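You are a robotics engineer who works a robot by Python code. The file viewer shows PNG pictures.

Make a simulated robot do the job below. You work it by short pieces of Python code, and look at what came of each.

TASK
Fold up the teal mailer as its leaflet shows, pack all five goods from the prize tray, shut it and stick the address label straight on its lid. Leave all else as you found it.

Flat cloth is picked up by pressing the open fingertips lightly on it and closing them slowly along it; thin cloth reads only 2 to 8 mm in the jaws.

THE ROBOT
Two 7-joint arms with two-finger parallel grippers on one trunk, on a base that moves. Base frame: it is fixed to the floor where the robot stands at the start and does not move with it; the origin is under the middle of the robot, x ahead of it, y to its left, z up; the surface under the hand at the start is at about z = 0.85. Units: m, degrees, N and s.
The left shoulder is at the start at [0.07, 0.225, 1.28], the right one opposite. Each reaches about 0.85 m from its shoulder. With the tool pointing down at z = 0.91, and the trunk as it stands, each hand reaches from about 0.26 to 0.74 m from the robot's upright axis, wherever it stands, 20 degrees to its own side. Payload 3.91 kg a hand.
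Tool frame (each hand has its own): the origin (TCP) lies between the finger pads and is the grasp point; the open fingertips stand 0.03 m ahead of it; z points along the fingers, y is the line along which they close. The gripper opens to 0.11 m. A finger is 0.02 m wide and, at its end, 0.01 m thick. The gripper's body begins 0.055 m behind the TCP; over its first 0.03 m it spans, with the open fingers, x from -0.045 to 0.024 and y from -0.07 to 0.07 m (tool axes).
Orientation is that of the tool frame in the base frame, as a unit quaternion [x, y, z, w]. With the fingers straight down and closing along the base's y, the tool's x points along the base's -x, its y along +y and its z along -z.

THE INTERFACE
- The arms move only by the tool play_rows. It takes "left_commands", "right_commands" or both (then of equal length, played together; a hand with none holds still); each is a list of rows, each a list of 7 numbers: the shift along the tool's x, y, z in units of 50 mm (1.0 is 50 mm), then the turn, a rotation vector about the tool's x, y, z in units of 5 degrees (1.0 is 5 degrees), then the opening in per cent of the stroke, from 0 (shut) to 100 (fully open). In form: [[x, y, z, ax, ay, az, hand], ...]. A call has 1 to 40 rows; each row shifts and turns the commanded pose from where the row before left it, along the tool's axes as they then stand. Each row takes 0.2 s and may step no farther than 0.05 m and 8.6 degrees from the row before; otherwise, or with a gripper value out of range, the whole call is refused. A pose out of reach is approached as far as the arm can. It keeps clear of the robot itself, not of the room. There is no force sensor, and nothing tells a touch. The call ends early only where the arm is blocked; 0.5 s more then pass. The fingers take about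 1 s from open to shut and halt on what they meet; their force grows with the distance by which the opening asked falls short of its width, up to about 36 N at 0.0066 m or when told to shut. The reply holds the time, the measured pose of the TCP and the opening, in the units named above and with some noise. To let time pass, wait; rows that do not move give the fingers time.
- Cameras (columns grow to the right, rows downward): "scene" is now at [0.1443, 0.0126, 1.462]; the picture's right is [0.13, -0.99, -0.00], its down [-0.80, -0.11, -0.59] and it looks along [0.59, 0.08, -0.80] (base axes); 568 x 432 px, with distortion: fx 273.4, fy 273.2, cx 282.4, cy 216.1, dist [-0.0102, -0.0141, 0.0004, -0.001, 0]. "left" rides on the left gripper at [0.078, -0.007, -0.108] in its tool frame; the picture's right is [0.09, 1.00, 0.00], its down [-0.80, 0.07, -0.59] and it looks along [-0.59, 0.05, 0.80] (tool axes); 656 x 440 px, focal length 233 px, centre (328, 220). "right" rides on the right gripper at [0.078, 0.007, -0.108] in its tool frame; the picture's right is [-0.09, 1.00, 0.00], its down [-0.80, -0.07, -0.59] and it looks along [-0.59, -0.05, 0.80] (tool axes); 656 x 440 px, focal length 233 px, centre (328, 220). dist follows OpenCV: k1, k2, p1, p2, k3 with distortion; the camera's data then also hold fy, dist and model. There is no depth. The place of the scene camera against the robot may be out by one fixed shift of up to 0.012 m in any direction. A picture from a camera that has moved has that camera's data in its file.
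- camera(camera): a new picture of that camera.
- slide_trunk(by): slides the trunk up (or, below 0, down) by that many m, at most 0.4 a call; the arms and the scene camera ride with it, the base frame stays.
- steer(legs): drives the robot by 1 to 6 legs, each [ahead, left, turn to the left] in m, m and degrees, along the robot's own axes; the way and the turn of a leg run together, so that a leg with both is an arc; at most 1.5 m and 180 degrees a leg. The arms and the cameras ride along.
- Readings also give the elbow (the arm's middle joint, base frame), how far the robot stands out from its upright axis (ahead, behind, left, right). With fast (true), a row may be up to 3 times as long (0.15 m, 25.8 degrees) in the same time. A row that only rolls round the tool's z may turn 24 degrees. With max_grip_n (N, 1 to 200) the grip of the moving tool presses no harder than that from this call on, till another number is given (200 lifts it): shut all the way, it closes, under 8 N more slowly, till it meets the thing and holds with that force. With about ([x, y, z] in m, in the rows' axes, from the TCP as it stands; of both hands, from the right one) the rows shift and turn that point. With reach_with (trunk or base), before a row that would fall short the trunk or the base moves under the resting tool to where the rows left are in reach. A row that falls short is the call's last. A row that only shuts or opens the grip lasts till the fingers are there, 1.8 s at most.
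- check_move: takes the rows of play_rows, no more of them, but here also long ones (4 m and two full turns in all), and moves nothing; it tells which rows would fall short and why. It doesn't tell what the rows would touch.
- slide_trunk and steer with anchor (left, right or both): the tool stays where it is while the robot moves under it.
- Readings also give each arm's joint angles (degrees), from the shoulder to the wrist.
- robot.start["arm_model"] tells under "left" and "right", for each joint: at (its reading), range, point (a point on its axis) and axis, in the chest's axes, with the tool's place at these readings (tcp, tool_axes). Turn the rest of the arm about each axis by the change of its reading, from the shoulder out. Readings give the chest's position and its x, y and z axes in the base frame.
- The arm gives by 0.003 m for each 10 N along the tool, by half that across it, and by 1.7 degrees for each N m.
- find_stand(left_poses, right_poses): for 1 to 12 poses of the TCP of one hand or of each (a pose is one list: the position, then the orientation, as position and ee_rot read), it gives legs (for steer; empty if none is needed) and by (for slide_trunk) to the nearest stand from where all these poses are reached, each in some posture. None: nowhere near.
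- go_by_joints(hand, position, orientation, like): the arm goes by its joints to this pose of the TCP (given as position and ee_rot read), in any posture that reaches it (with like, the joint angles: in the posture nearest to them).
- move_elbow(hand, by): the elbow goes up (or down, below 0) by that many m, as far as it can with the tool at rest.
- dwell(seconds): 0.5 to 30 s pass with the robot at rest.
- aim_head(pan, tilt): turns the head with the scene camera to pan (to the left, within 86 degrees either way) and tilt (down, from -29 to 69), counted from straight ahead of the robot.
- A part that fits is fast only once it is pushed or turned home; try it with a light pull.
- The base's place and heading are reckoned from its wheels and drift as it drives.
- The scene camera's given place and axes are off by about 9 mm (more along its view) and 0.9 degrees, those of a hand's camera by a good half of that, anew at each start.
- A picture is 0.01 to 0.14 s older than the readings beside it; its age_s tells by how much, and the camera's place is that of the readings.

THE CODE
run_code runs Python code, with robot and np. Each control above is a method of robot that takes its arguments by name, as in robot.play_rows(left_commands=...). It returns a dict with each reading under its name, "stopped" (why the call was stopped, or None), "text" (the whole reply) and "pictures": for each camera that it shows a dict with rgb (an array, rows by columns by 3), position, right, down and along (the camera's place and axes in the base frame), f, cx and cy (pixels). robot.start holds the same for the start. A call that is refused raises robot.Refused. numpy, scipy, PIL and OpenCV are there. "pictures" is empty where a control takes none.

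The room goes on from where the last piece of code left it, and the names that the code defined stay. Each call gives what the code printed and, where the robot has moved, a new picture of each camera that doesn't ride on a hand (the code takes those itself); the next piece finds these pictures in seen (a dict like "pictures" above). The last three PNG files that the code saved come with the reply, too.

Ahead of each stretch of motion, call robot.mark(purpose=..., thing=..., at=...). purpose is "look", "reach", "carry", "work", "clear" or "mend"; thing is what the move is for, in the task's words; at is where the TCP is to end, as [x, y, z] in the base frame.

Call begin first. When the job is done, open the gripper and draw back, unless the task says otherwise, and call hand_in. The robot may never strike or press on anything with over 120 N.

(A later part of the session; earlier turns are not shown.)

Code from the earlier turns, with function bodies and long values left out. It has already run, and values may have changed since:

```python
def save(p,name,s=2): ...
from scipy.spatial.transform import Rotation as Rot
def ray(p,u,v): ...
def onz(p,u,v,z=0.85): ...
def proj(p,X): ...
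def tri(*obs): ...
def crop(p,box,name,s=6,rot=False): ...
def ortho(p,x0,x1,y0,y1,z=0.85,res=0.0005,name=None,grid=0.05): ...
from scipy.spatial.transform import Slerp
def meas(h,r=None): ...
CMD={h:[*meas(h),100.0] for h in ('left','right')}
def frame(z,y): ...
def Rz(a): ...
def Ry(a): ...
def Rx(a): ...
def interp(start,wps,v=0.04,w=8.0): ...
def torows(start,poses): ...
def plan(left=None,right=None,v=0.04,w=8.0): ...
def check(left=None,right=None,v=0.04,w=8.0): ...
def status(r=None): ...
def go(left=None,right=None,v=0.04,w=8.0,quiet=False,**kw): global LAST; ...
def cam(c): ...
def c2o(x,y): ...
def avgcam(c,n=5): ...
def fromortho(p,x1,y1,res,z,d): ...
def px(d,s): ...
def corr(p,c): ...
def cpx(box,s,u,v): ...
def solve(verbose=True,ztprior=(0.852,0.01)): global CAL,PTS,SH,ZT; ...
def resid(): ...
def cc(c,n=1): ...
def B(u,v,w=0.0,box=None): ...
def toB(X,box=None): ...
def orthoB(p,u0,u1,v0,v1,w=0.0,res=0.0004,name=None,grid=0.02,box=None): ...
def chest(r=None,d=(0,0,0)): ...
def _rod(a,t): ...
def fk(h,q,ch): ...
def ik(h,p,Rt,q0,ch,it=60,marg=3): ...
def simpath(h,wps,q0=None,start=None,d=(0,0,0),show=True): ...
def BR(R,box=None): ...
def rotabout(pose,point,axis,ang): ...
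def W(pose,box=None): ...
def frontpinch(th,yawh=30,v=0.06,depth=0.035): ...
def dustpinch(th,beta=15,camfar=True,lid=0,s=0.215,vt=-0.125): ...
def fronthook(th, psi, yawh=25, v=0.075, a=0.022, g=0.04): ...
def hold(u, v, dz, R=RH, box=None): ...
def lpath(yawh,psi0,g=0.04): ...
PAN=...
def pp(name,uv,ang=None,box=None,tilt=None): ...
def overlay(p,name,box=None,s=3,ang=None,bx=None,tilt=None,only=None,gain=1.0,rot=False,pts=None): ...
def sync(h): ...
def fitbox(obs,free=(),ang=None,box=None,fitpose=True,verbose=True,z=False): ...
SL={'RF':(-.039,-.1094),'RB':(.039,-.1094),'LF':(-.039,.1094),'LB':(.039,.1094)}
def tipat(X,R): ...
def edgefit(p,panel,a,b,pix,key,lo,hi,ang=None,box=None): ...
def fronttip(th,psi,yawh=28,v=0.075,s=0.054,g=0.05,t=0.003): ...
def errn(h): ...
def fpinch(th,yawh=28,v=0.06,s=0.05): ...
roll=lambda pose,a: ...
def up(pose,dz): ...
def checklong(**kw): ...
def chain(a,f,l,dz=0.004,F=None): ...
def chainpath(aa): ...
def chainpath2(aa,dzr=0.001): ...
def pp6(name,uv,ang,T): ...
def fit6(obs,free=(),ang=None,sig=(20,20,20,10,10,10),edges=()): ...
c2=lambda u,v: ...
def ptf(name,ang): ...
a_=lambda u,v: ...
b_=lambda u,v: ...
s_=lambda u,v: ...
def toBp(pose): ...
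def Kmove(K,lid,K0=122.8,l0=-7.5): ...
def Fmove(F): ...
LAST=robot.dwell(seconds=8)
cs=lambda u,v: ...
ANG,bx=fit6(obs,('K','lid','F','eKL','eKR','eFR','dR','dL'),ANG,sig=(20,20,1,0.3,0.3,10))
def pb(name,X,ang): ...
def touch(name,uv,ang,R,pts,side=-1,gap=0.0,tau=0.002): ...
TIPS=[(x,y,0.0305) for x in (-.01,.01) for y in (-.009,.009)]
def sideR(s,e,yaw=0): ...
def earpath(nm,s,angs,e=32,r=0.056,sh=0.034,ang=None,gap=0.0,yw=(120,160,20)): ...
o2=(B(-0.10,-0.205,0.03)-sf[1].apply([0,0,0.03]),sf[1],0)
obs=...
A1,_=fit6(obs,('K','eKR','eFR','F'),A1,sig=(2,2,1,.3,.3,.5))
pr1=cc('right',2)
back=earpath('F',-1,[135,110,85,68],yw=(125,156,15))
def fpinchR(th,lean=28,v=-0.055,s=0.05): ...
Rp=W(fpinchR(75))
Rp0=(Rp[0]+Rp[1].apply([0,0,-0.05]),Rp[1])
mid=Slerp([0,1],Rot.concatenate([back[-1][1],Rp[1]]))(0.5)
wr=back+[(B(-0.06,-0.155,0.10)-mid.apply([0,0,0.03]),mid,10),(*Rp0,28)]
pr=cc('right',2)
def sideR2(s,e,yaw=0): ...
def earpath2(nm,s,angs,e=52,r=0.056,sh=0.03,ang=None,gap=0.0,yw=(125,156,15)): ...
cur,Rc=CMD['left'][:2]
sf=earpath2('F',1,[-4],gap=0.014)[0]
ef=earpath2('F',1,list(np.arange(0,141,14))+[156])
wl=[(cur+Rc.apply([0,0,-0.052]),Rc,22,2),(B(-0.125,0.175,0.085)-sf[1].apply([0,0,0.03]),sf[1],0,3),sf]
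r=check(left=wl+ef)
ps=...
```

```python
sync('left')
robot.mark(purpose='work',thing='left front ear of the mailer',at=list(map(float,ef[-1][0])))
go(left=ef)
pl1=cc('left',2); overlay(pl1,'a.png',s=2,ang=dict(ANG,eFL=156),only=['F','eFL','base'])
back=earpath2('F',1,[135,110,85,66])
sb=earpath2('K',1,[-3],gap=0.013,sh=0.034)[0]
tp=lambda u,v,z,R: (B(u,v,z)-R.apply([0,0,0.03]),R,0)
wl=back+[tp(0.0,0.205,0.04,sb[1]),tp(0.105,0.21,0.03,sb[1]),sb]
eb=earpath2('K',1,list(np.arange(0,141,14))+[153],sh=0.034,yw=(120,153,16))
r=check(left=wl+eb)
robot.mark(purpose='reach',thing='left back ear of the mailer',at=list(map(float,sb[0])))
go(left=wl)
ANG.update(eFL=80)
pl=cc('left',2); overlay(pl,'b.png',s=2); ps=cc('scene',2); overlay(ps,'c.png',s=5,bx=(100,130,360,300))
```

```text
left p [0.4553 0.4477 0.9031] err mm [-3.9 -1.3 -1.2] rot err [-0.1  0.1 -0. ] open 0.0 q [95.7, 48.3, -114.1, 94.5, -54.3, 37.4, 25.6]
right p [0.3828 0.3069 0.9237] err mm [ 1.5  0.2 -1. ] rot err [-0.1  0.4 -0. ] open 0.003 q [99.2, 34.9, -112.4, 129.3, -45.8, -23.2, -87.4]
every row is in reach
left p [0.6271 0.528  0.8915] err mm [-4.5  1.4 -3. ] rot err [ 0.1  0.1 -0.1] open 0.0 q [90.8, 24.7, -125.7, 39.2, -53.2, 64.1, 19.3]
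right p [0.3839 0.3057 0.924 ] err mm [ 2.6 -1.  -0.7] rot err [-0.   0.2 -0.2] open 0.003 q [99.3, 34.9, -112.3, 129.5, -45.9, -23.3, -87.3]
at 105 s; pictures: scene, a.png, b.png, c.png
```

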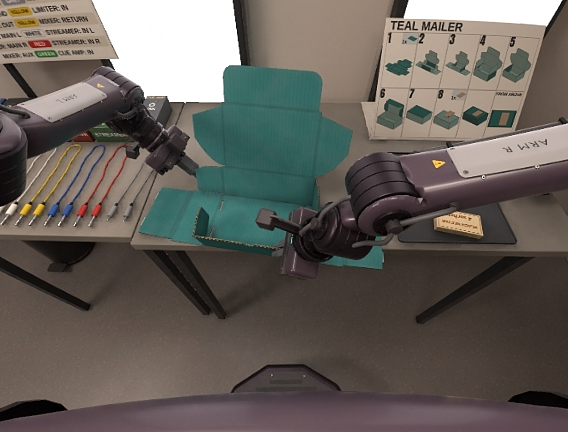

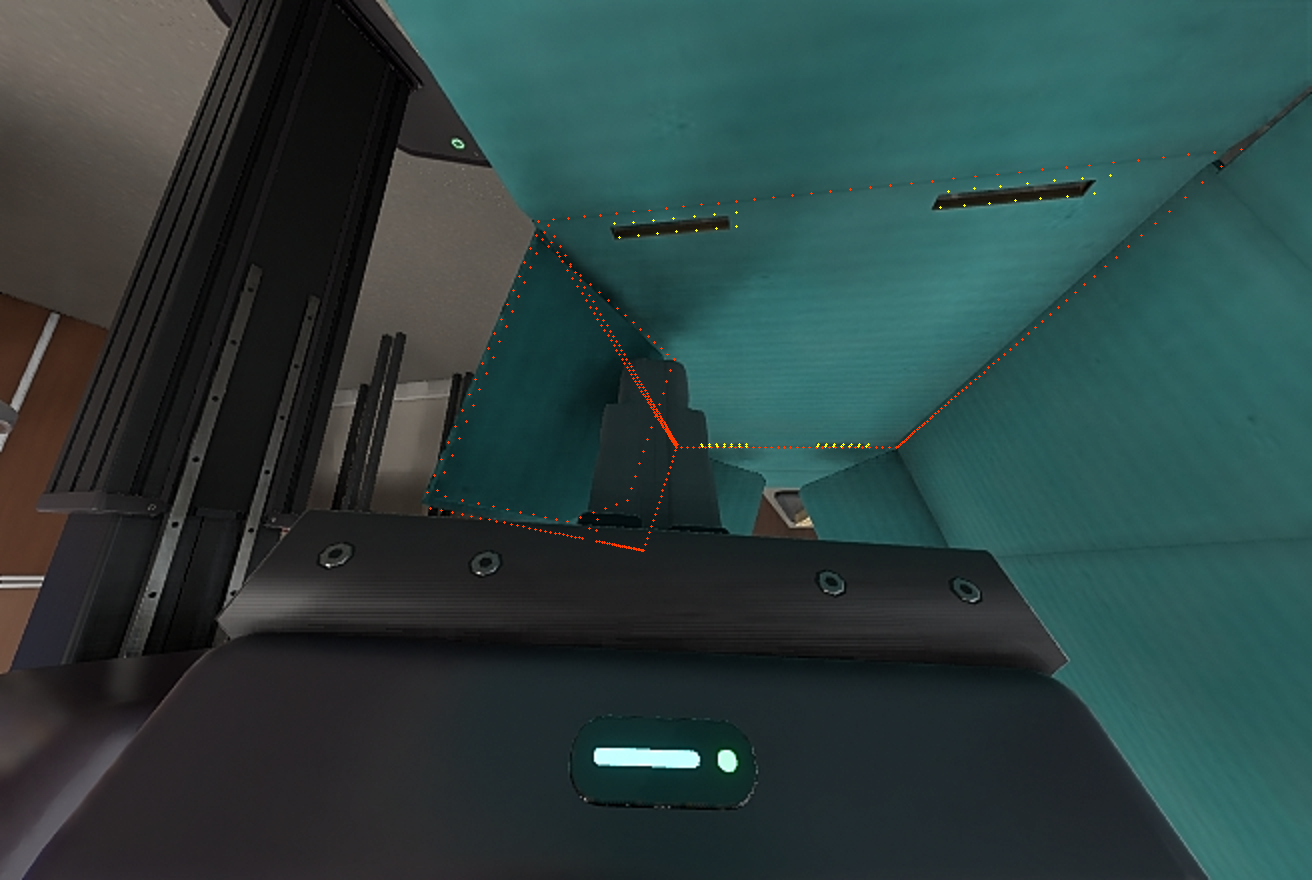

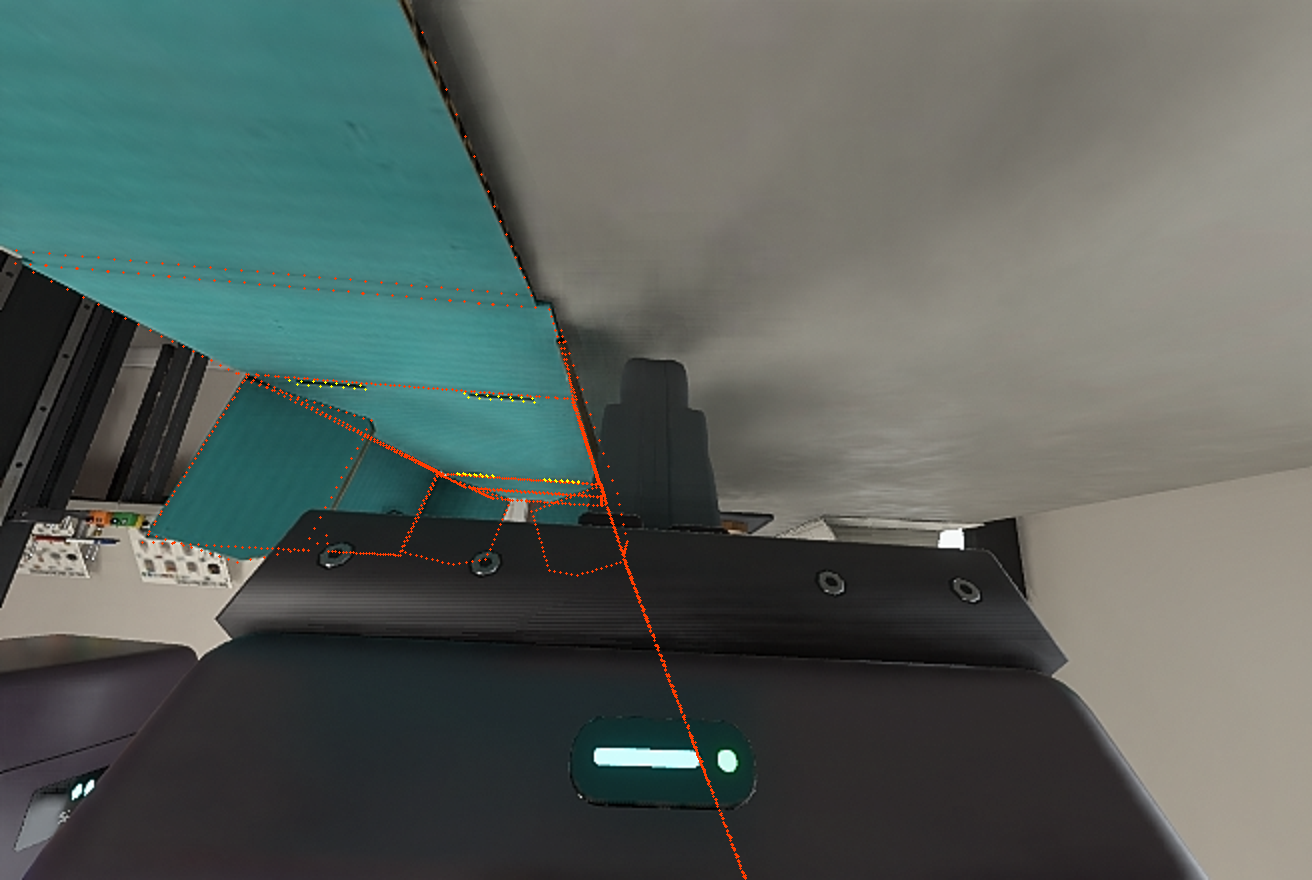

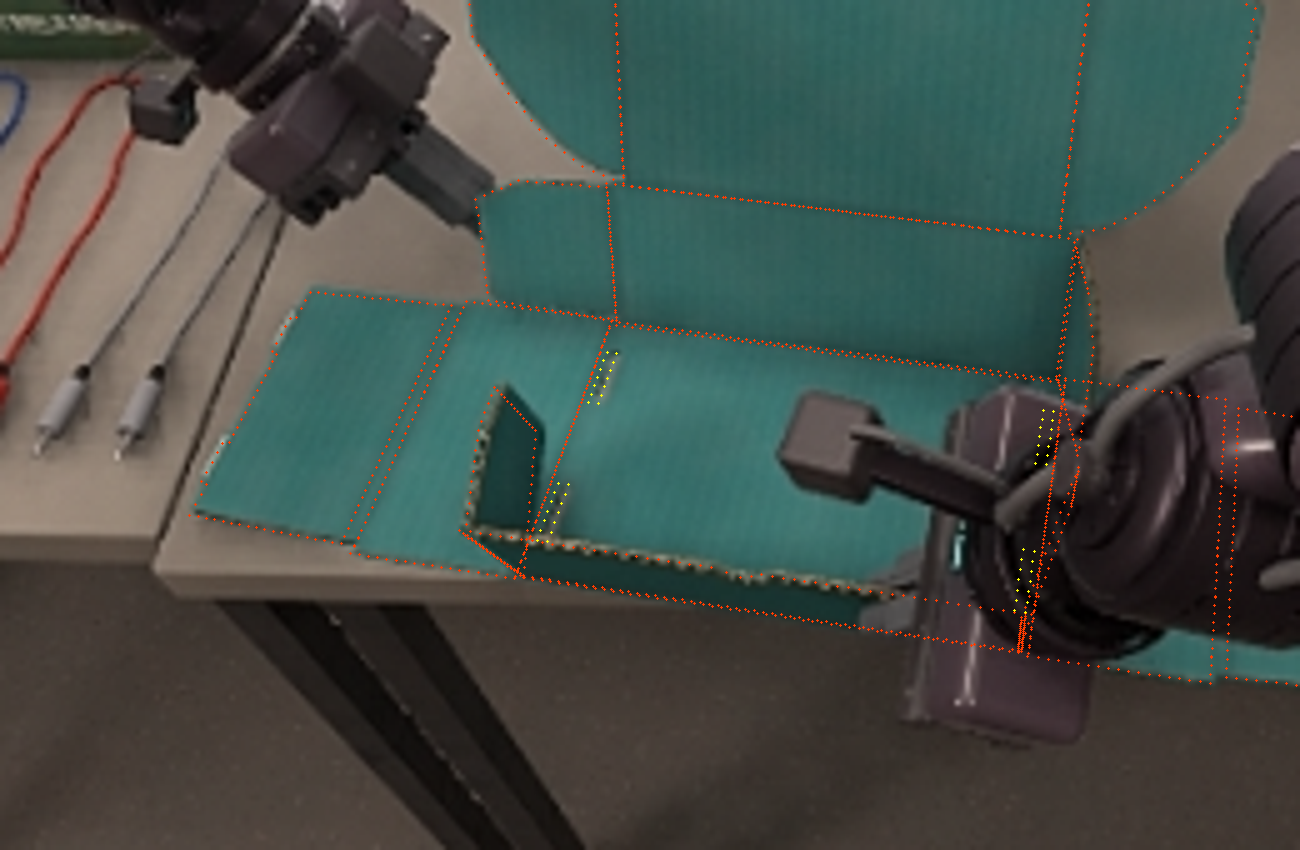

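```python
sync('left')
robot.mark(purpose='work',thing='left back ear of the mailer',at=list(map(float,eb[-1][0])))
go(left=eb)
pl1=cc('left',2); overlay(pl1,'a.png',s=2,ang=dict(ANG,eKL=153),only=['K','eKL','base'])
back=earpath2('K',1,[135,110,85,66],sh=0.034,yw=(120,153,16))
RC=BR(frame([0,0,-1],[1,0,0]))
mid=Slerp([0,1],Rot.concatenate([back[-1][1],RC]))(0.5)
wl=back+[tp(0.015,0.165,0.085,mid),(tp(0.0,0.135,0.115,RC)[0],RC,85)]
r=check(left=wl)
robot.mark(purpose='reach',thing='left ears of the mailer',at=list(map(float,wl[-1][0])))
go(left=wl)
ANG.update(eFL=82,eKL=80)
pl=cc('left',3); overlay(pl,'b.png',s=2); ps=cc('scene',3); overlay(ps,'c.png',s=5,bx=(100,130,360,300)); pr=cc('right',2)
```

```text
left p [0.5482 0.4318 0.9126] err mm [ 0.7 -1.9  1.5] rot err [ 0.1 -0.  -0. ] open 0.0 q [85.7, 48.4, -98.9, 88.7, -49.0, 23.1, 50.9]
right p [0.384  0.3059 0.9239] err mm [ 2.7 -0.8 -0.8] rot err [-0.2  0.4 -0.4] open 0.003 q [99.3, 34.8, -112.3, 129.3, -46.1, -23.2, -86.9]
every row is in reach
left p [0.5099 0.4885 0.9985] err mm [-0.5 -2.   1.3] rot err [ 0.   0.  -0.1] open 0.0932 q [117.7, 34.7, -119.6, 96.3, -74.4, 20.8, 48.1]
right p [0.384  0.3057 0.924 ] err mm [ 2.7 -1.  -0.7] rot err [-0.1  0.3 -0.2] open 0.003 q [98.8, 34.9, -112.7, 129.1, -45.3, -23.6, -87.9]
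at 111 s; pictures: scene, a.png, b.png, c.png
```

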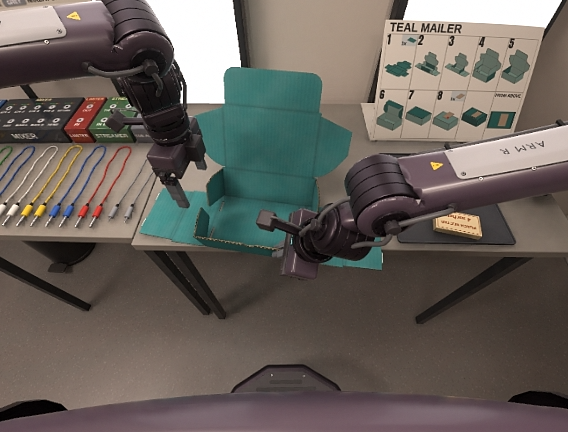

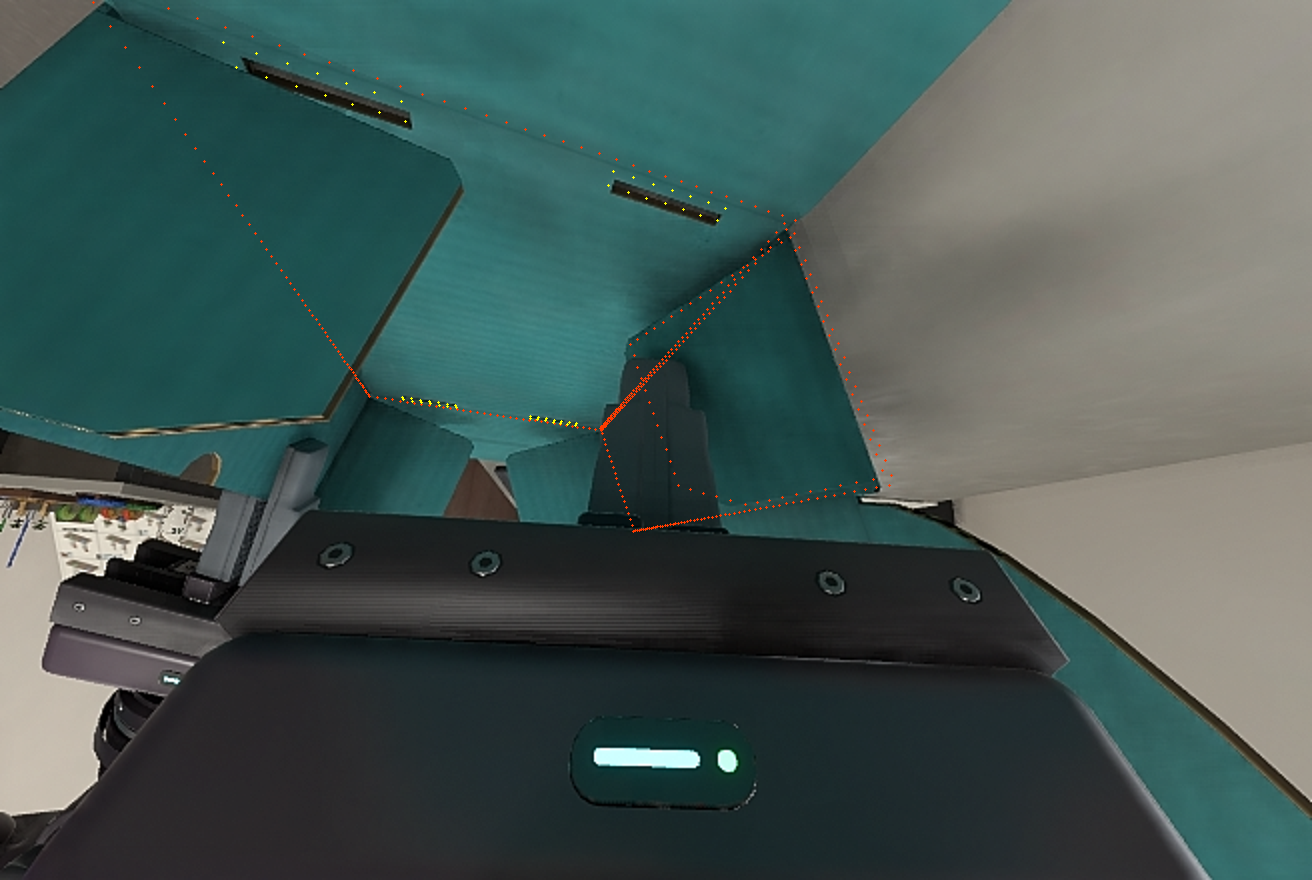

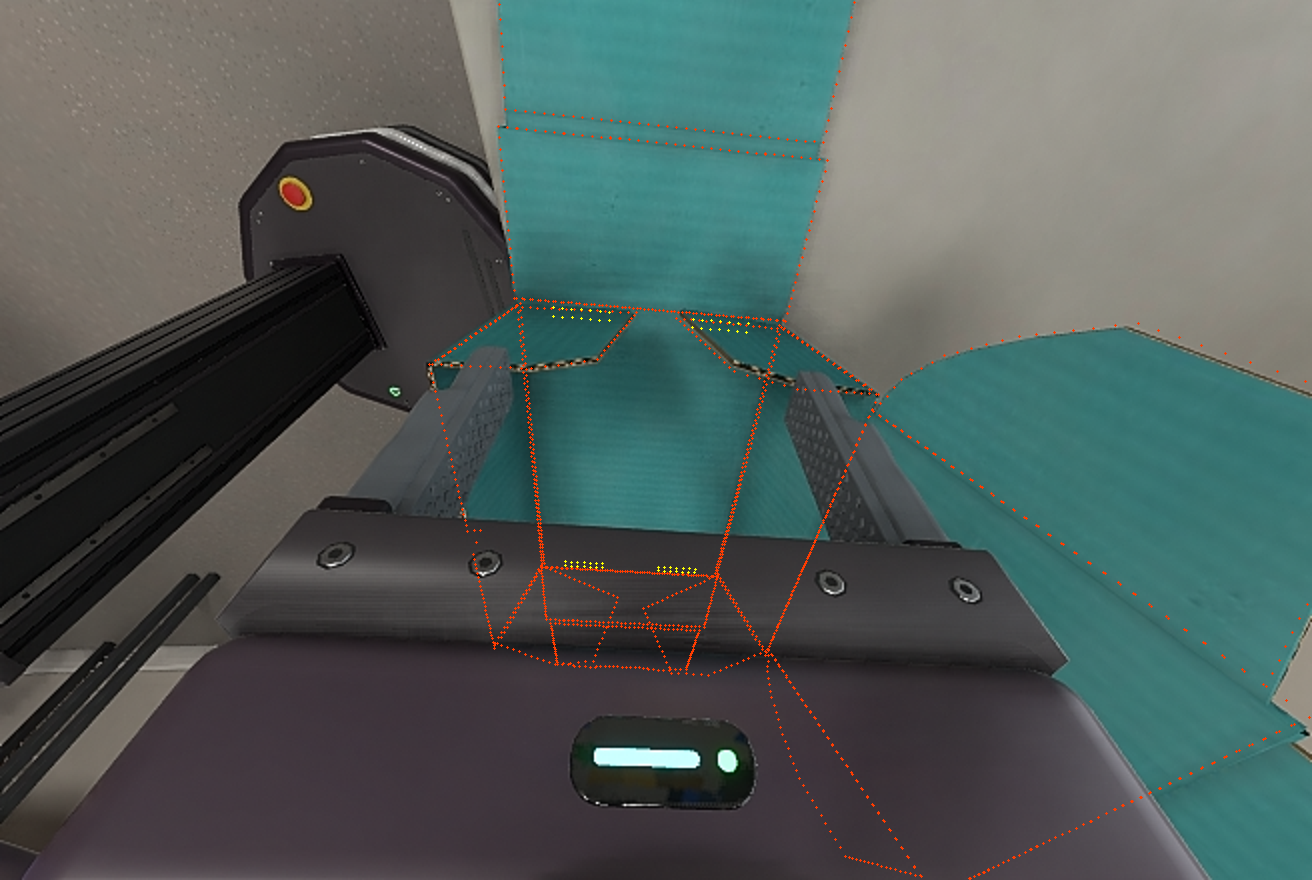

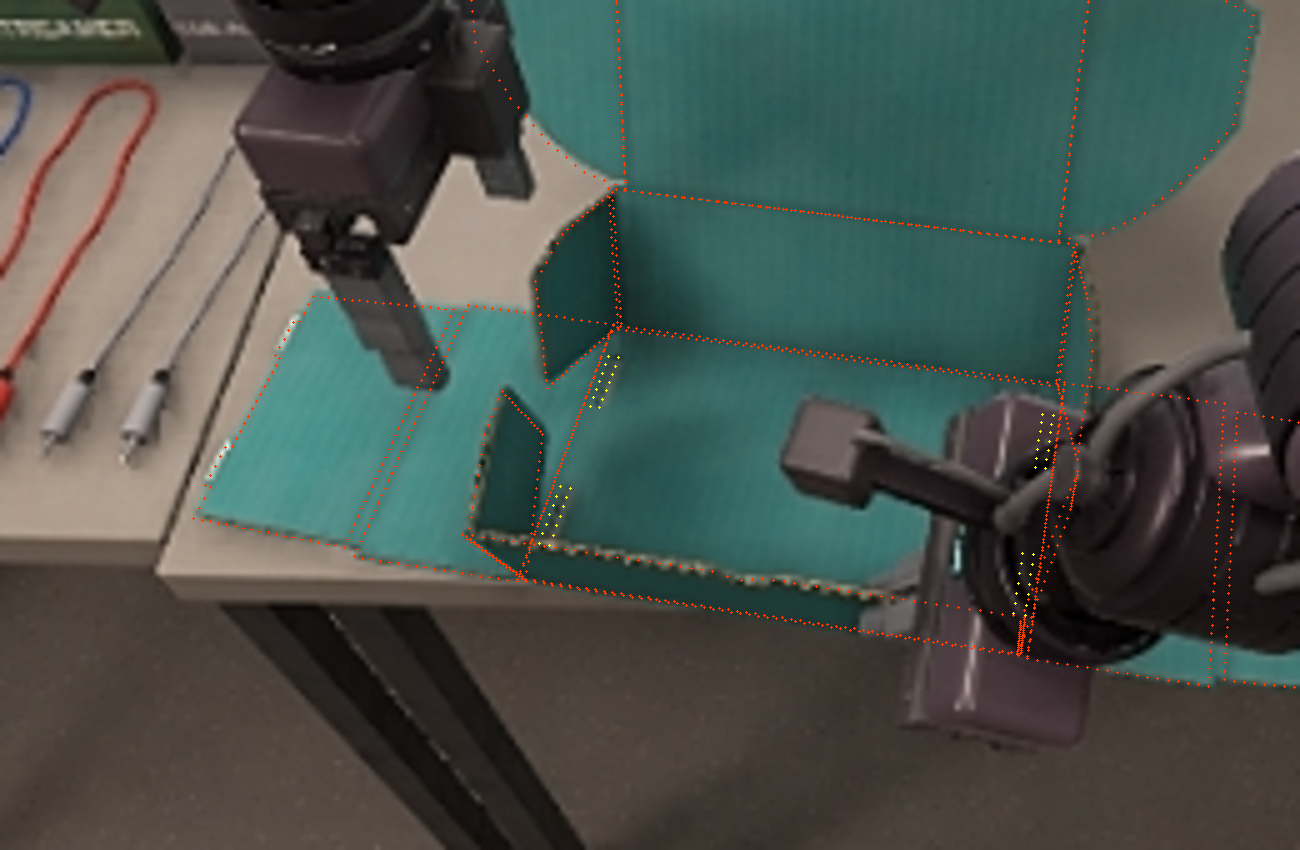

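```python
obs=[(pl,'eFL',(-.133,.182,-.0014),c2(598,360)),(pl,'eKL',(.133,.182,-.0014),c2(732,364)),(pl,'K',(.151,.1125,-.0014),c2(878,395)),(pl,'F',(-.152,.1125,-.0014),c2(430,365)),(pl,'oL',(-.075,.1935),c2(498,127)),(pl,'oL',(.075,.1935),c2(828,160)),(pl,'oL',(.075,.1155),c2(786,322)),(pl,'oL',(-.075,.1155),c2(515,298))]
A1,bx=fit6(obs,('K','F','eFL','eKL'),ANG,sig=(3,3,1.5,.3,.3,.6))
ANG.update(K=A1['K'],eFL=A1['eFL'],eKL=A1['eKL']); BOX=[np.array([bx[0][0],bx[0][1],0.8522]),bx[1]]
sync('left')
GC=0.066
def cpose(K,r,dz=0.0):
    A=dict(ANG,K=K); c=pb('eKL',[0.074+0.075-0.003*r/0.0455,0.1125+r,-0.0014],A)
    return (B(c[0]-GC/2,0.118,c[2]+dz+0.031),RC,GC/0.11*100)
Rcur=toBp(CMD['right'][:2])
wr=[(*W(rotabout(Rcur,np.array([-0.074,0,-0.0014]),[0,1,0],a)),0,1) for a in (3.5,7,10.5,14)]
K0=ANG['K']
wl=[(*cpose(K0,0.030,0.012),3),(*cpose(K0,0.030,0.001),2)]
robot.mark(purpose='work',thing='front and back walls of the mailer',at=list(map(float,cpose(90,0.041)[0])))
go(left=wl,right=wr)
ANG['F']=89
sync('left')
wl=[(*cpose(k,r,-0.0008),2) for k,r in ((K0+3,0.034),(75,0.037),(80,0.039),(84,0.040),(87,0.041))]
go(left=wl)
A1=dict(ANG,K=87)
pl=cc('left',3); overlay(pl,'b.png',s=4,bx=(180,90,480,280),ang=A1); ps=cc('scene',3); overlay(ps,'c.png',s=5,bx=(100,130,360,300),ang=A1); pr=cc('right',2); overlay(pr,'a.png',s=2,ang=A1)
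```

```text
c [0.4864 0.3573 0.8522] roll,pitch [ 0.  -0.1] yaw -10.3 {'K': 68.4, 'F': 75.4, 'eFL': 83.3, 'eKL': 78.6} res [0.7, -0.1, -0.0, -0.0, 0.0, -0.1, -0.9, 0.0, 0.2, -0.0, 0.0, 0.3, -0.3, -0.5, 0.1, 0.2]
left p [0.5503 0.4669 0.9621] err mm [2.8 0.8 0.6] rot err [-0.1  0.1  0.1] open 0.066 q [111.1, 26.9, -120.4, 84.8, -71.0, 20.3, 45.8]
right p [0.4007 0.3033 0.9265] err mm [ 1.2 -0.1 -0.9] rot err [ 0.  -0.1 -0.1] open 0.003 q [98.2, 37.2, -109.9, 120.5, -45.9, -3.8, -89.3]
left p [0.5117 0.4716 0.9557] err mm [-0.5 -1.   0.4] rot err [-0.2 -0.1  0.1] open 0.066 q [112.7, 32.4, -120.4, 95.7, -70.1, 16.9, 50.8]
right p [0.4005 0.3032 0.926 ] err mm [ 1.  -0.2 -1.4] rot err [-0.1  0.1  0.3] open 0.003 q [98.2, 37.2, -109.9, 120.5, -45.9, -3.7, -89.5]
at 116 s; pictures: scene, b.png, c.png, a.png
```

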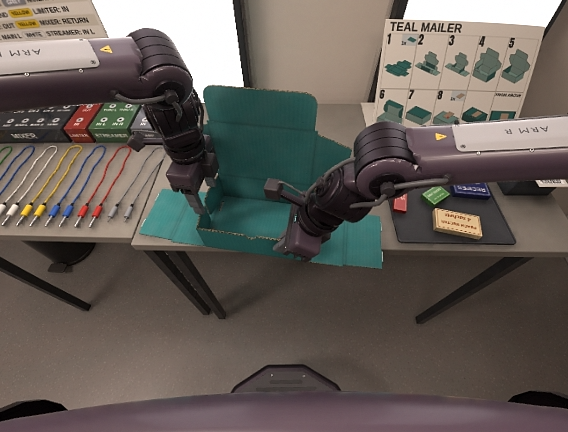

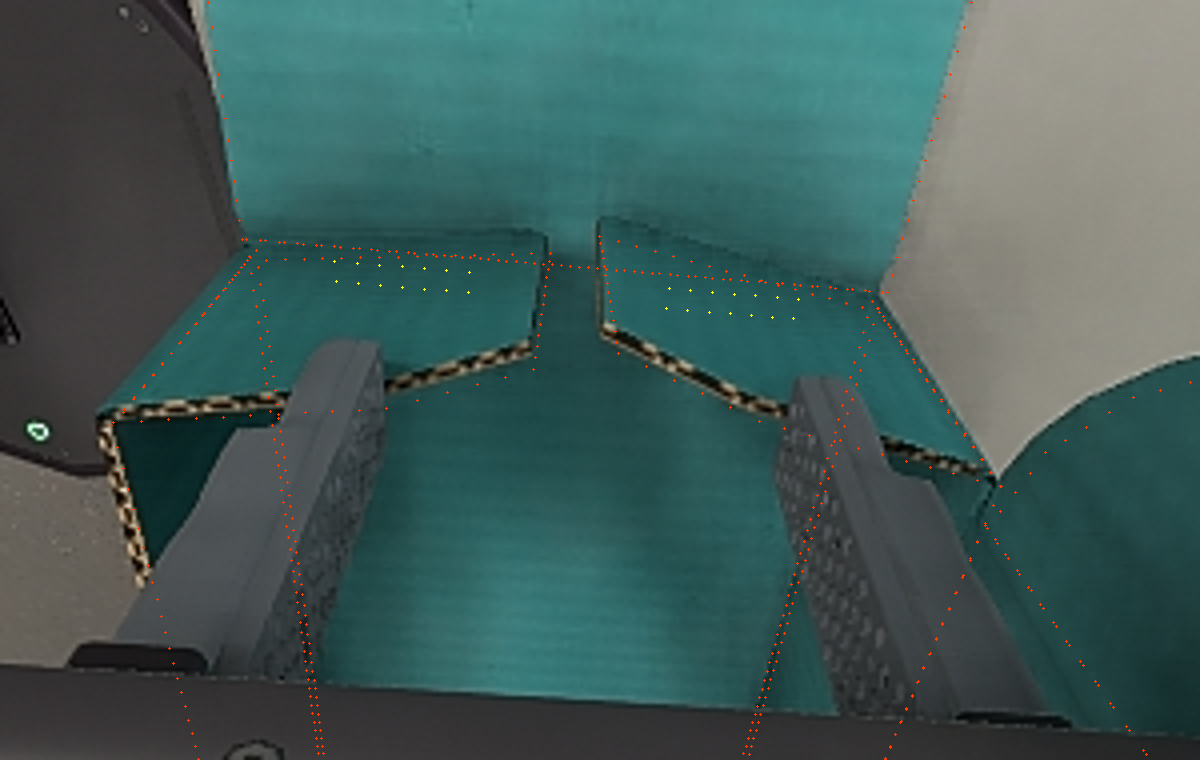

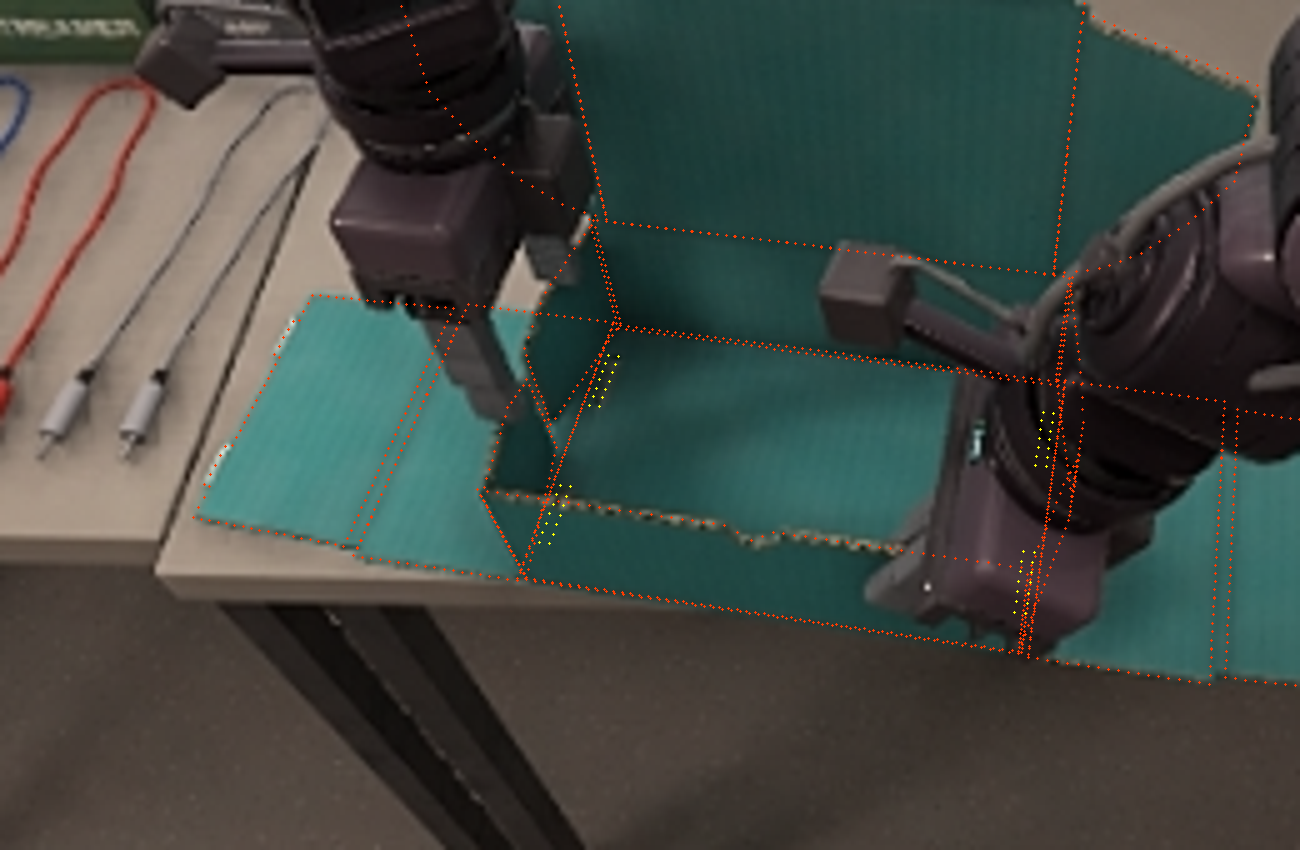

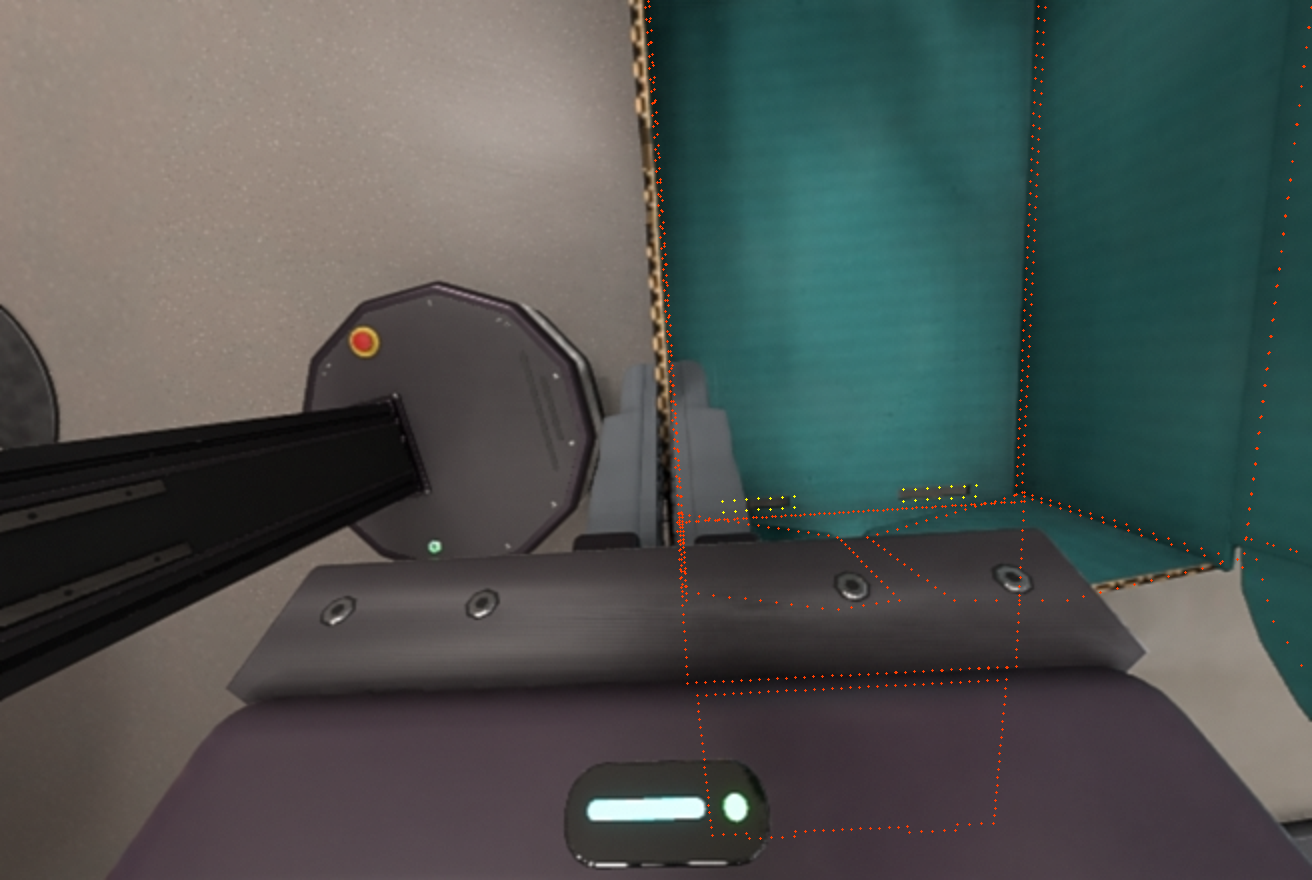

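```python
cur=CMD['left'][0]; print(toB(cur))
t=B(0.001,0.119,toB(cur)[2]-0.0045)
Rcur=toBp(CMD['right'][:2])
go(left=[(t,RC,None,3)],right=[(*W(rotabout(Rcur,np.array([-0.074,0,-0.0014]),[0,1,0],2.0)),0,3)])
robot.mark(purpose='clear',thing='front wall of the mailer',at=list(map(float,CMD['right'][0])))
go(right=[(None,None,28,1)])
A1=dict(ANG,K=90,F=90)
pl=cc('left',3); overlay(pl,'b.png',s=4,bx=(180,90,480,280),ang=A1); pr=cc('right',2); overlay(pr,'a.png',s=2,ang=A1)
print(LAST['chest position'],LAST['chest axes'])
```

```text
[0.0047 0.118  0.1031]
left p [0.51   0.4734 0.9549] err mm [ 1.2 -0.8  4.1] rot err [-0.2 -0.6  0. ] open 0.0652 q [112.6, 32.9, -120.4, 96.3, -69.9, 16.2, 50.9]
right p [0.4028 0.3016 0.9257] err mm [ 0.7 -1.3 -1.7] rot err [-0.1  0.2  0.4] open 0.003 q [97.9, 37.4, -109.6, 118.9, -46.0, -0.8, -89.9]
left p [0.5103 0.4733 0.9549] err mm [ 1.5 -0.9  4.1] rot err [-0.1 -0.1  0. ] open 0.0655 q [112.6, 32.8, -120.4, 96.2, -70.1, 16.6, 50.8]
right p [0.4037 0.3014 0.9271] err mm [ 1.6 -1.5 -0.3] rot err [-0.1  0.1 -0.2] open 0.0308 q [97.9, 37.4, -109.5, 118.9, -46.1, -0.9, -89.4]
[0.0041, 0.3017, 1.2119] [[1.0, 0.0028, -0.0038], [-0.0028, 1.0, 0.0002], [0.0039, -0.0002, 1.0]]
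at 117 s; pictures: scene, b.png, a.png
```

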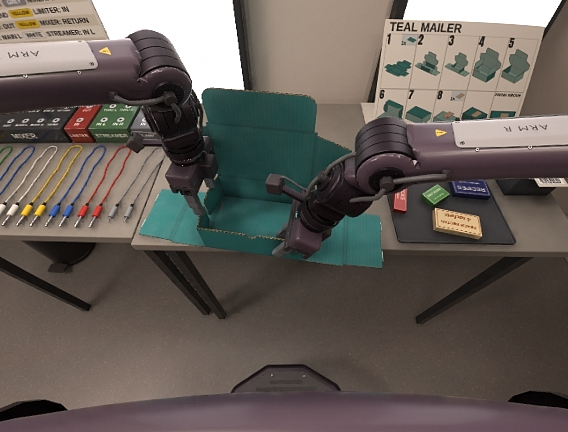

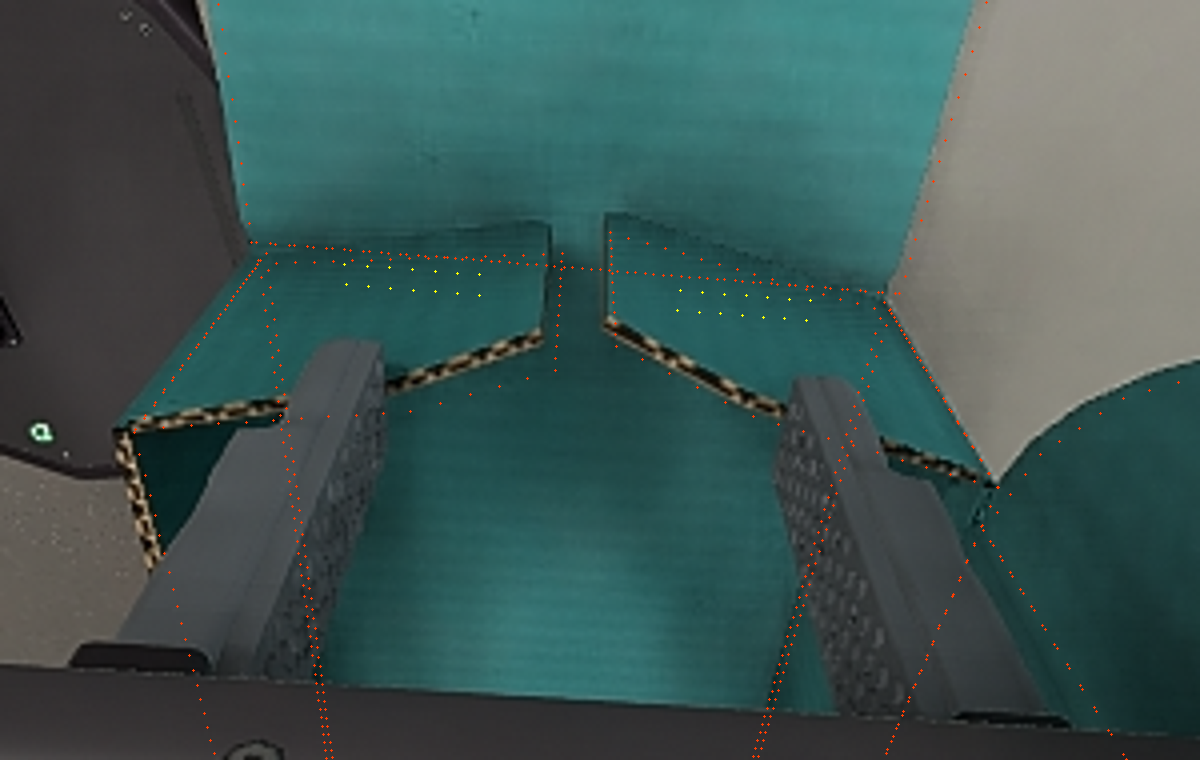

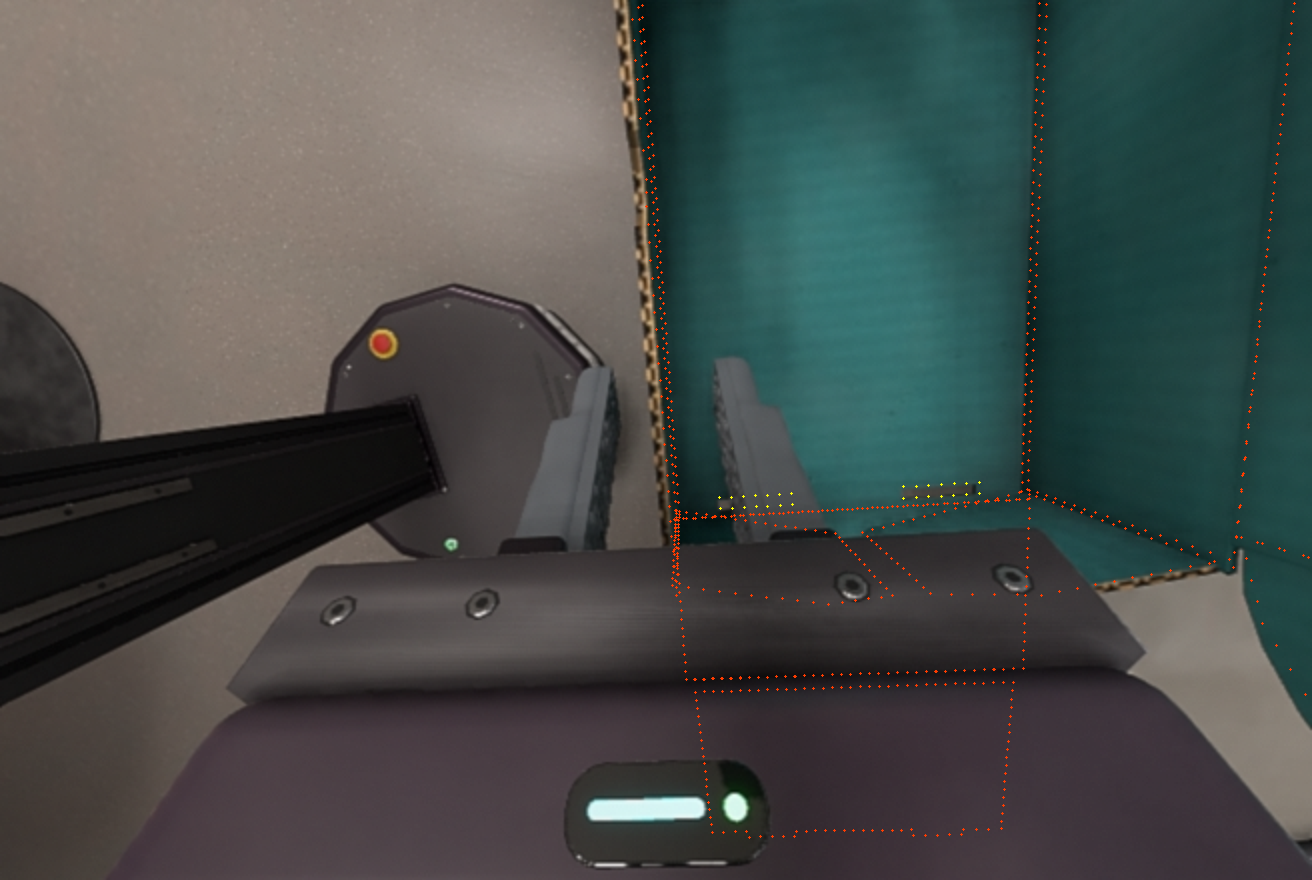

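```python
ANG.update(F=88,K=89,eFL=76,eKL=77,eFR=78,eKR=78)
def boxpts(x0,x1,y0,y1,z0,z1,d=0.008):
    g=[np.linspace(a,b,max(2,int(np.ceil((b-a)/d))+1)) for a,b in ((x0,x1),(y0,y1),(z0,z1))]
    X=np.stack(np.meshgrid(*g,indexing='ij'),-1).reshape(-1,3)
    m=(np.isclose(X,[x0,y0,z0])|np.isclose(X,[x1,y1,z1])).any(1); return X[m]
def cyl(r,z0,z1): return np.array([(r*np.cos(t),r*np.sin(t),z) for t in np.linspace(0,6.28,28) for z in np.arange(z0,z1+1e-6,0.01)])
_BODY={'body':boxpts(-.024,.024,-.058,.058,-.115,-.055),'housing':boxpts(-.045,-.02,-.02,.02,-.095,-.055),'camera':np.vstack([boxpts(.063,.103,-.027,.027,-.14,-.098),boxpts(.02,.07,-.012,.012,-.14,-.12)]),'wrist':np.vstack([cyl(.04,-.16,-.115),cyl(.055,-.25,-.16)])}
def handpts(g):
    D=dict(_BODY); h=g/2
    D['tips']=np.vstack([boxpts(-.01,.01,h,h+.009,.005,.0305,.005),boxpts(-.01,.01,-h-.009,-h,.005,.0305,.005)])
    D['shanks']=np.vstack([boxpts(-.011,.011,h,h+.018,-.055,.005,.006),boxpts(-.011,.011,-h-.018,-h,-.055,.005,.006)])
    return D
def paneldist(name,X,ang):
    R,t=ptf(name,ang); Y=(X-t)@R; poly=np.array(PAN[name][3]); a=poly; b=np.roll(poly,-1,0); d=b-a
    q=Y[:,None,:2]-a; tt=np.clip((q*d).sum(-1)/(d*d).sum(-1),0,1); de=np.linalg.norm(q-tt[...,None]*d,axis=-1).min(1)
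    cr=((a[:,1]>Y[:,1:2])!=(b[:,1]>Y[:,1:2]))&(Y[:,:1]<d[:,0]*(Y[:,1:2]-a[:,1])/np.where(d[:,1]==0,1e-12,d[:,1])+a[:,0])
    de[cr.sum(1)%2==1]=0
    return np.hypot(de,np.maximum(0,np.abs(Y[:,2]+0.0014)-0.0014))
def clear(wp,ang=None,thr=0.008,skip=(),label=''):
    ang=ang or ANG; out=[]
    for k,Q in handpts(wp[2]/100*0.11).items():
        Xw=wp[0]+wp[1].apply(Q); X=Rz(-BOX[1]).apply(Xw-BOX[0])
        for n in PAN:
            if (k,n) in skip or n in skip: continue
            d=paneldist(n,X,ang).min()
            if d<thr: out.append('%s-%s %.0f'%(k,n,d*1000))
        over=Xw[:,0]>0.4427+(Xw[:,1]-0.6515)*0.039-0.004
        if over.any() and Xw[over,2].min()<0.8495+thr: out.append('%s-table %.0f'%(k,(Xw[over,2].min()-0.8495)*1000))
    print(label,np.round(toB(wp[0]+wp[1].apply([0,0,0.03])),3),out)
def earpath3(nm,s,angs,e=50,r=0.056,sh=0.03,gap=0.0,yw=(110,170,25),ori=sideR):
    f=1 if nm=='K' else -1; key='e'+nm+('L' if s>0 else 'R'); out=[]
    for a in angs:
        A=dict(ANG); A[key]=a; y=float(np.interp(a,yw[:2],[0,yw[2]]))*f*s
        out.append((*W(touch(key,(f*(0.074+sh),s*(0.1125+r)),A,ori(s,e,y),TIPS,gap=gap)),0))
    return out
aa=[62,80,100,120,135,150,160,170]
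ef=earpath3('F',-1,aa); eb=earpath3('K',-1,aa,yw=(90,170,48))
for a,w in zip(aa,ef): clear(w,dict(ANG,eFR=max(a,78)),label='F%d'%a)
for a,w in zip(aa,eb): clear(w,dict(ANG,eKR=max(a,78),eFR=88),label='K%d'%a)
sync('right'); cur,Rc=CMD['right'][:2]
wr=[(cur+Rc.apply([0,0,-0.05]),Rc,28),tp(-0.03,-0.145,0.10,ef[0][1]),ef[0]]
checklong(right=wr+ef+ef[::-2]+eb+eb[::-2])
```

```text
F62 [-0.035 -0.148  0.024] []
F80 [-0.026 -0.132  0.024] ['tips-eFR 0']
F100 [-0.014 -0.113  0.024] ['tips-eFR 0', 'shanks-eKR 3']
F120 [-0.017 -0.093  0.024] ['tips-eFR 0', 'shanks-eKR 3']
F135 [-0.024 -0.08   0.024] ['tips-eFR 0', 'shanks-eKR 7']
F150 [-0.035 -0.07   0.024] ['body-eKR 2', 'tips-eFR 0', 'shanks-eFR 6']
F160 [-0.043 -0.065  0.023] ['body-eKR 6', 'tips-eFR 0', 'shanks-eFR 4']
F170 [-0.052 -0.061  0.023] ['housing-eKR 6', 'tips-eFR 0', 'shanks-eFR 2']
K62 [ 0.035 -0.148  0.023] []
K80 [ 0.026 -0.132  0.024] ['tips-eKR 0']
K100 [ 0.016 -0.112  0.024] ['body-dR 8', 'tips-eKR 0', 'shanks-eFR 4']
K120 [ 0.016 -0.092  0.023] ['tips-eFR 7', 'tips-eKR 0', 'shanks-eFR 0']
K135 [ 0.023 -0.078  0.023] ['body-eFR 2', 'tips-eKR 0', 'shanks-eFR 1']
K150 [ 0.034 -0.066  0.023] ['body-eFR 3', 'housing-eFR 1', 'tips-eKR 0']
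K160 [ 0.042 -0.06   0.023] ['housing-eFR 0', 'tips-eKR 0']
K170 [ 0.051 -0.056  0.023] ['housing-eFR 0', 'tips-eKR 0']
every row is in reach
at 117 s; pictures: scene
```

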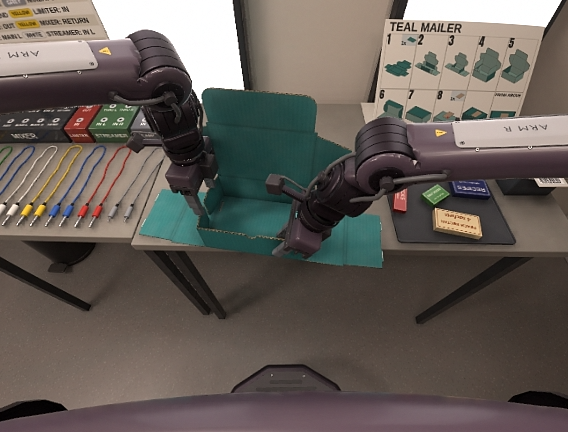

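```python
ef=earpath3('F',-1,aa,e=54,sh=0.043,r=0.052,yw=(120,170,22)); eb=earpath3('K',-1,aa,e=54,sh=0.043,r=0.052,yw=(115,168,48))
for a,w in zip(aa,ef): clear(w,dict(ANG,eFR=max(a,78)),label='F%d'%a)
for a,w in zip(aa,eb): clear(w,dict(ANG,eKR=max(a,78),eFR=88),label='K%d'%a)
```

```text
F62 [-0.039 -0.147  0.038] []
F80 [-0.031 -0.132  0.038] ['tips-eFR 0']
F100 [-0.018 -0.114  0.038] ['tips-eFR 0', 'shanks-eKR 7']
F120 [-0.021 -0.096  0.038] ['tips-eFR 0']
F135 [-0.028 -0.084  0.037] ['tips-eFR 0', 'shanks-eFR 6']
F150 [-0.038 -0.074  0.037] ['tips-eFR 0', 'shanks-eFR 4']
F160 [-0.045 -0.069  0.037] ['tips-eFR 0', 'shanks-eFR 2']
F170 [-0.054 -0.066  0.037] ['tips-eFR 0', 'shanks-F 7', 'shanks-eFR 1']
K62 [ 0.038 -0.147  0.037] []
K80 [ 0.03  -0.132  0.037] ['body-dR 1', 'tips-eKR 0']
K100 [ 0.017 -0.114  0.037] ['body-dR 1', 'tips-eKR 0', 'shanks-eFR 8']
K120 [ 0.02  -0.096  0.037] ['body-dR 2', 'tips-eKR 0', 'shanks-eFR 6']
K135 [ 0.026 -0.082  0.037] ['body-dR 5', 'tips-eKR 0']
K150 [ 0.036 -0.071  0.037] ['body-dR 8', 'tips-eKR 0']
K160 [ 0.043 -0.065  0.036] ['housing-eFR 7', 'tips-eKR 0']
K170 [ 0.052 -0.061  0.036] ['camera-lid 5', 'tips-eKR 0', 'shanks-eKR 8']
at 117 s; pictures: none, as the robot has not moved
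```

```python
def earpath4(nm,s,spec,ori=sideR,sh=0.042):
    f=1 if nm=='K' else -1; key='e'+nm+('L' if s>0 else 'R'); out=[]
    for a,e,y,r in spec:
        A=dict(ANG); A[key]=a
        out.append((*W(touch(key,(f*(0.074+sh),s*(0.1125+r)),A,ori(s,e,y*f*s),TIPS)),0))
    return out
specK=[(62,45,8,.058),(80,45,8,.058),(100,47,8,.057),(120,50,12,.055),(135,53,22,.053),(150,54,34,.052),(160,54,41,.052),(170,53,44,.052)]
specF=[(62,52,0,.055),(80,52,0,.055),(100,53,0,.053),(120,54,0,.052),(135,54,8,.052),(150,54,17,.052),(160,54,23,.052),(170,54,28,.052)]
ef=earpath4('F',-1,specF); eb=earpath4('K',-1,specK)
for a,w in zip(aa,ef): clear(w,dict(ANG,eFR=max(a,78)),label='F%d'%a,thr=0.005)
for a,w in zip(aa,eb): clear(w,dict(ANG,eKR=max(a,78),eFR=88),label='K%d'%a,thr=0.005)
sync('right'); cur,Rc=CMD['right'][:2]
wr=[(cur+Rc.apply([0,0,-0.045]),Rc,28),tp(-0.045,-0.15,0.10,ef[0][1]),ef[0]]
robot.mark(purpose='work',thing='right front ear of the mailer',at=list(map(float,ef[-1][0])))
go(right=wr,quiet=True); sync('right')
go(right=ef[1:])
pr1=cc('right',2); overlay(pr1,'a.png',s=2,ang=dict(ANG,eFR=170),only=['F','eFR','eKR','base'])
pl=cc('left',2); overlay(pl,'b.png',s=4,bx=(180,90,480,280))
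```

```text
F62 [-0.036 -0.148  0.036] []
F80 [-0.028 -0.132  0.037] ['tips-eFR 0']
F100 [-0.017 -0.113  0.037] ['tips-eFR 0']
F120 [-0.021 -0.096  0.037] ['tips-eFR 0']
F135 [-0.028 -0.084  0.036] ['tips-eFR 0']
F150 [-0.037 -0.074  0.036] ['tips-eFR 0', 'shanks-eFR 5']
F160 [-0.045 -0.068  0.036] ['tips-eFR 0', 'shanks-eFR 4']
F170 [-0.053 -0.065  0.036] ['tips-eFR 0', 'shanks-eFR 2']
K62 [ 0.032 -0.15   0.035] []
K80 [ 0.025 -0.133  0.035] ['tips-eKR 0']
K100 [ 0.016 -0.112  0.035] ['tips-eKR 0', 'shanks-eFR 4']
K120 [ 0.017 -0.093  0.035] ['tips-eKR 0', 'shanks-eFR 0']
K135 [ 0.025 -0.081  0.036] ['tips-eKR 0']
K150 [ 0.036 -0.07   0.036] ['tips-eKR 0']
K160 [ 0.043 -0.065  0.035] ['tips-eKR 0']
K170 [ 0.052 -0.061  0.035] ['body-dR 5', 'tips-eKR 0']
left p [0.5099 0.473  0.9549] err mm [ 1.1 -1.2  4.1] rot err [-0.1 -0.1  0.1] open 0.0657 q [112.5, 32.8, -120.4, 96.2, -70.0, 16.5, 50.9]
right p [0.4288 0.2858 0.9108] err mm [ 0.9 -0.7 -1.2] rot err [-0.1  0.2 -0.1] open 0.0 q [96.2, 37.4, -114.1, 104.7, -40.7, 22.5, -125.5]
at 121 s; pictures: scene, a.png, b.png
```

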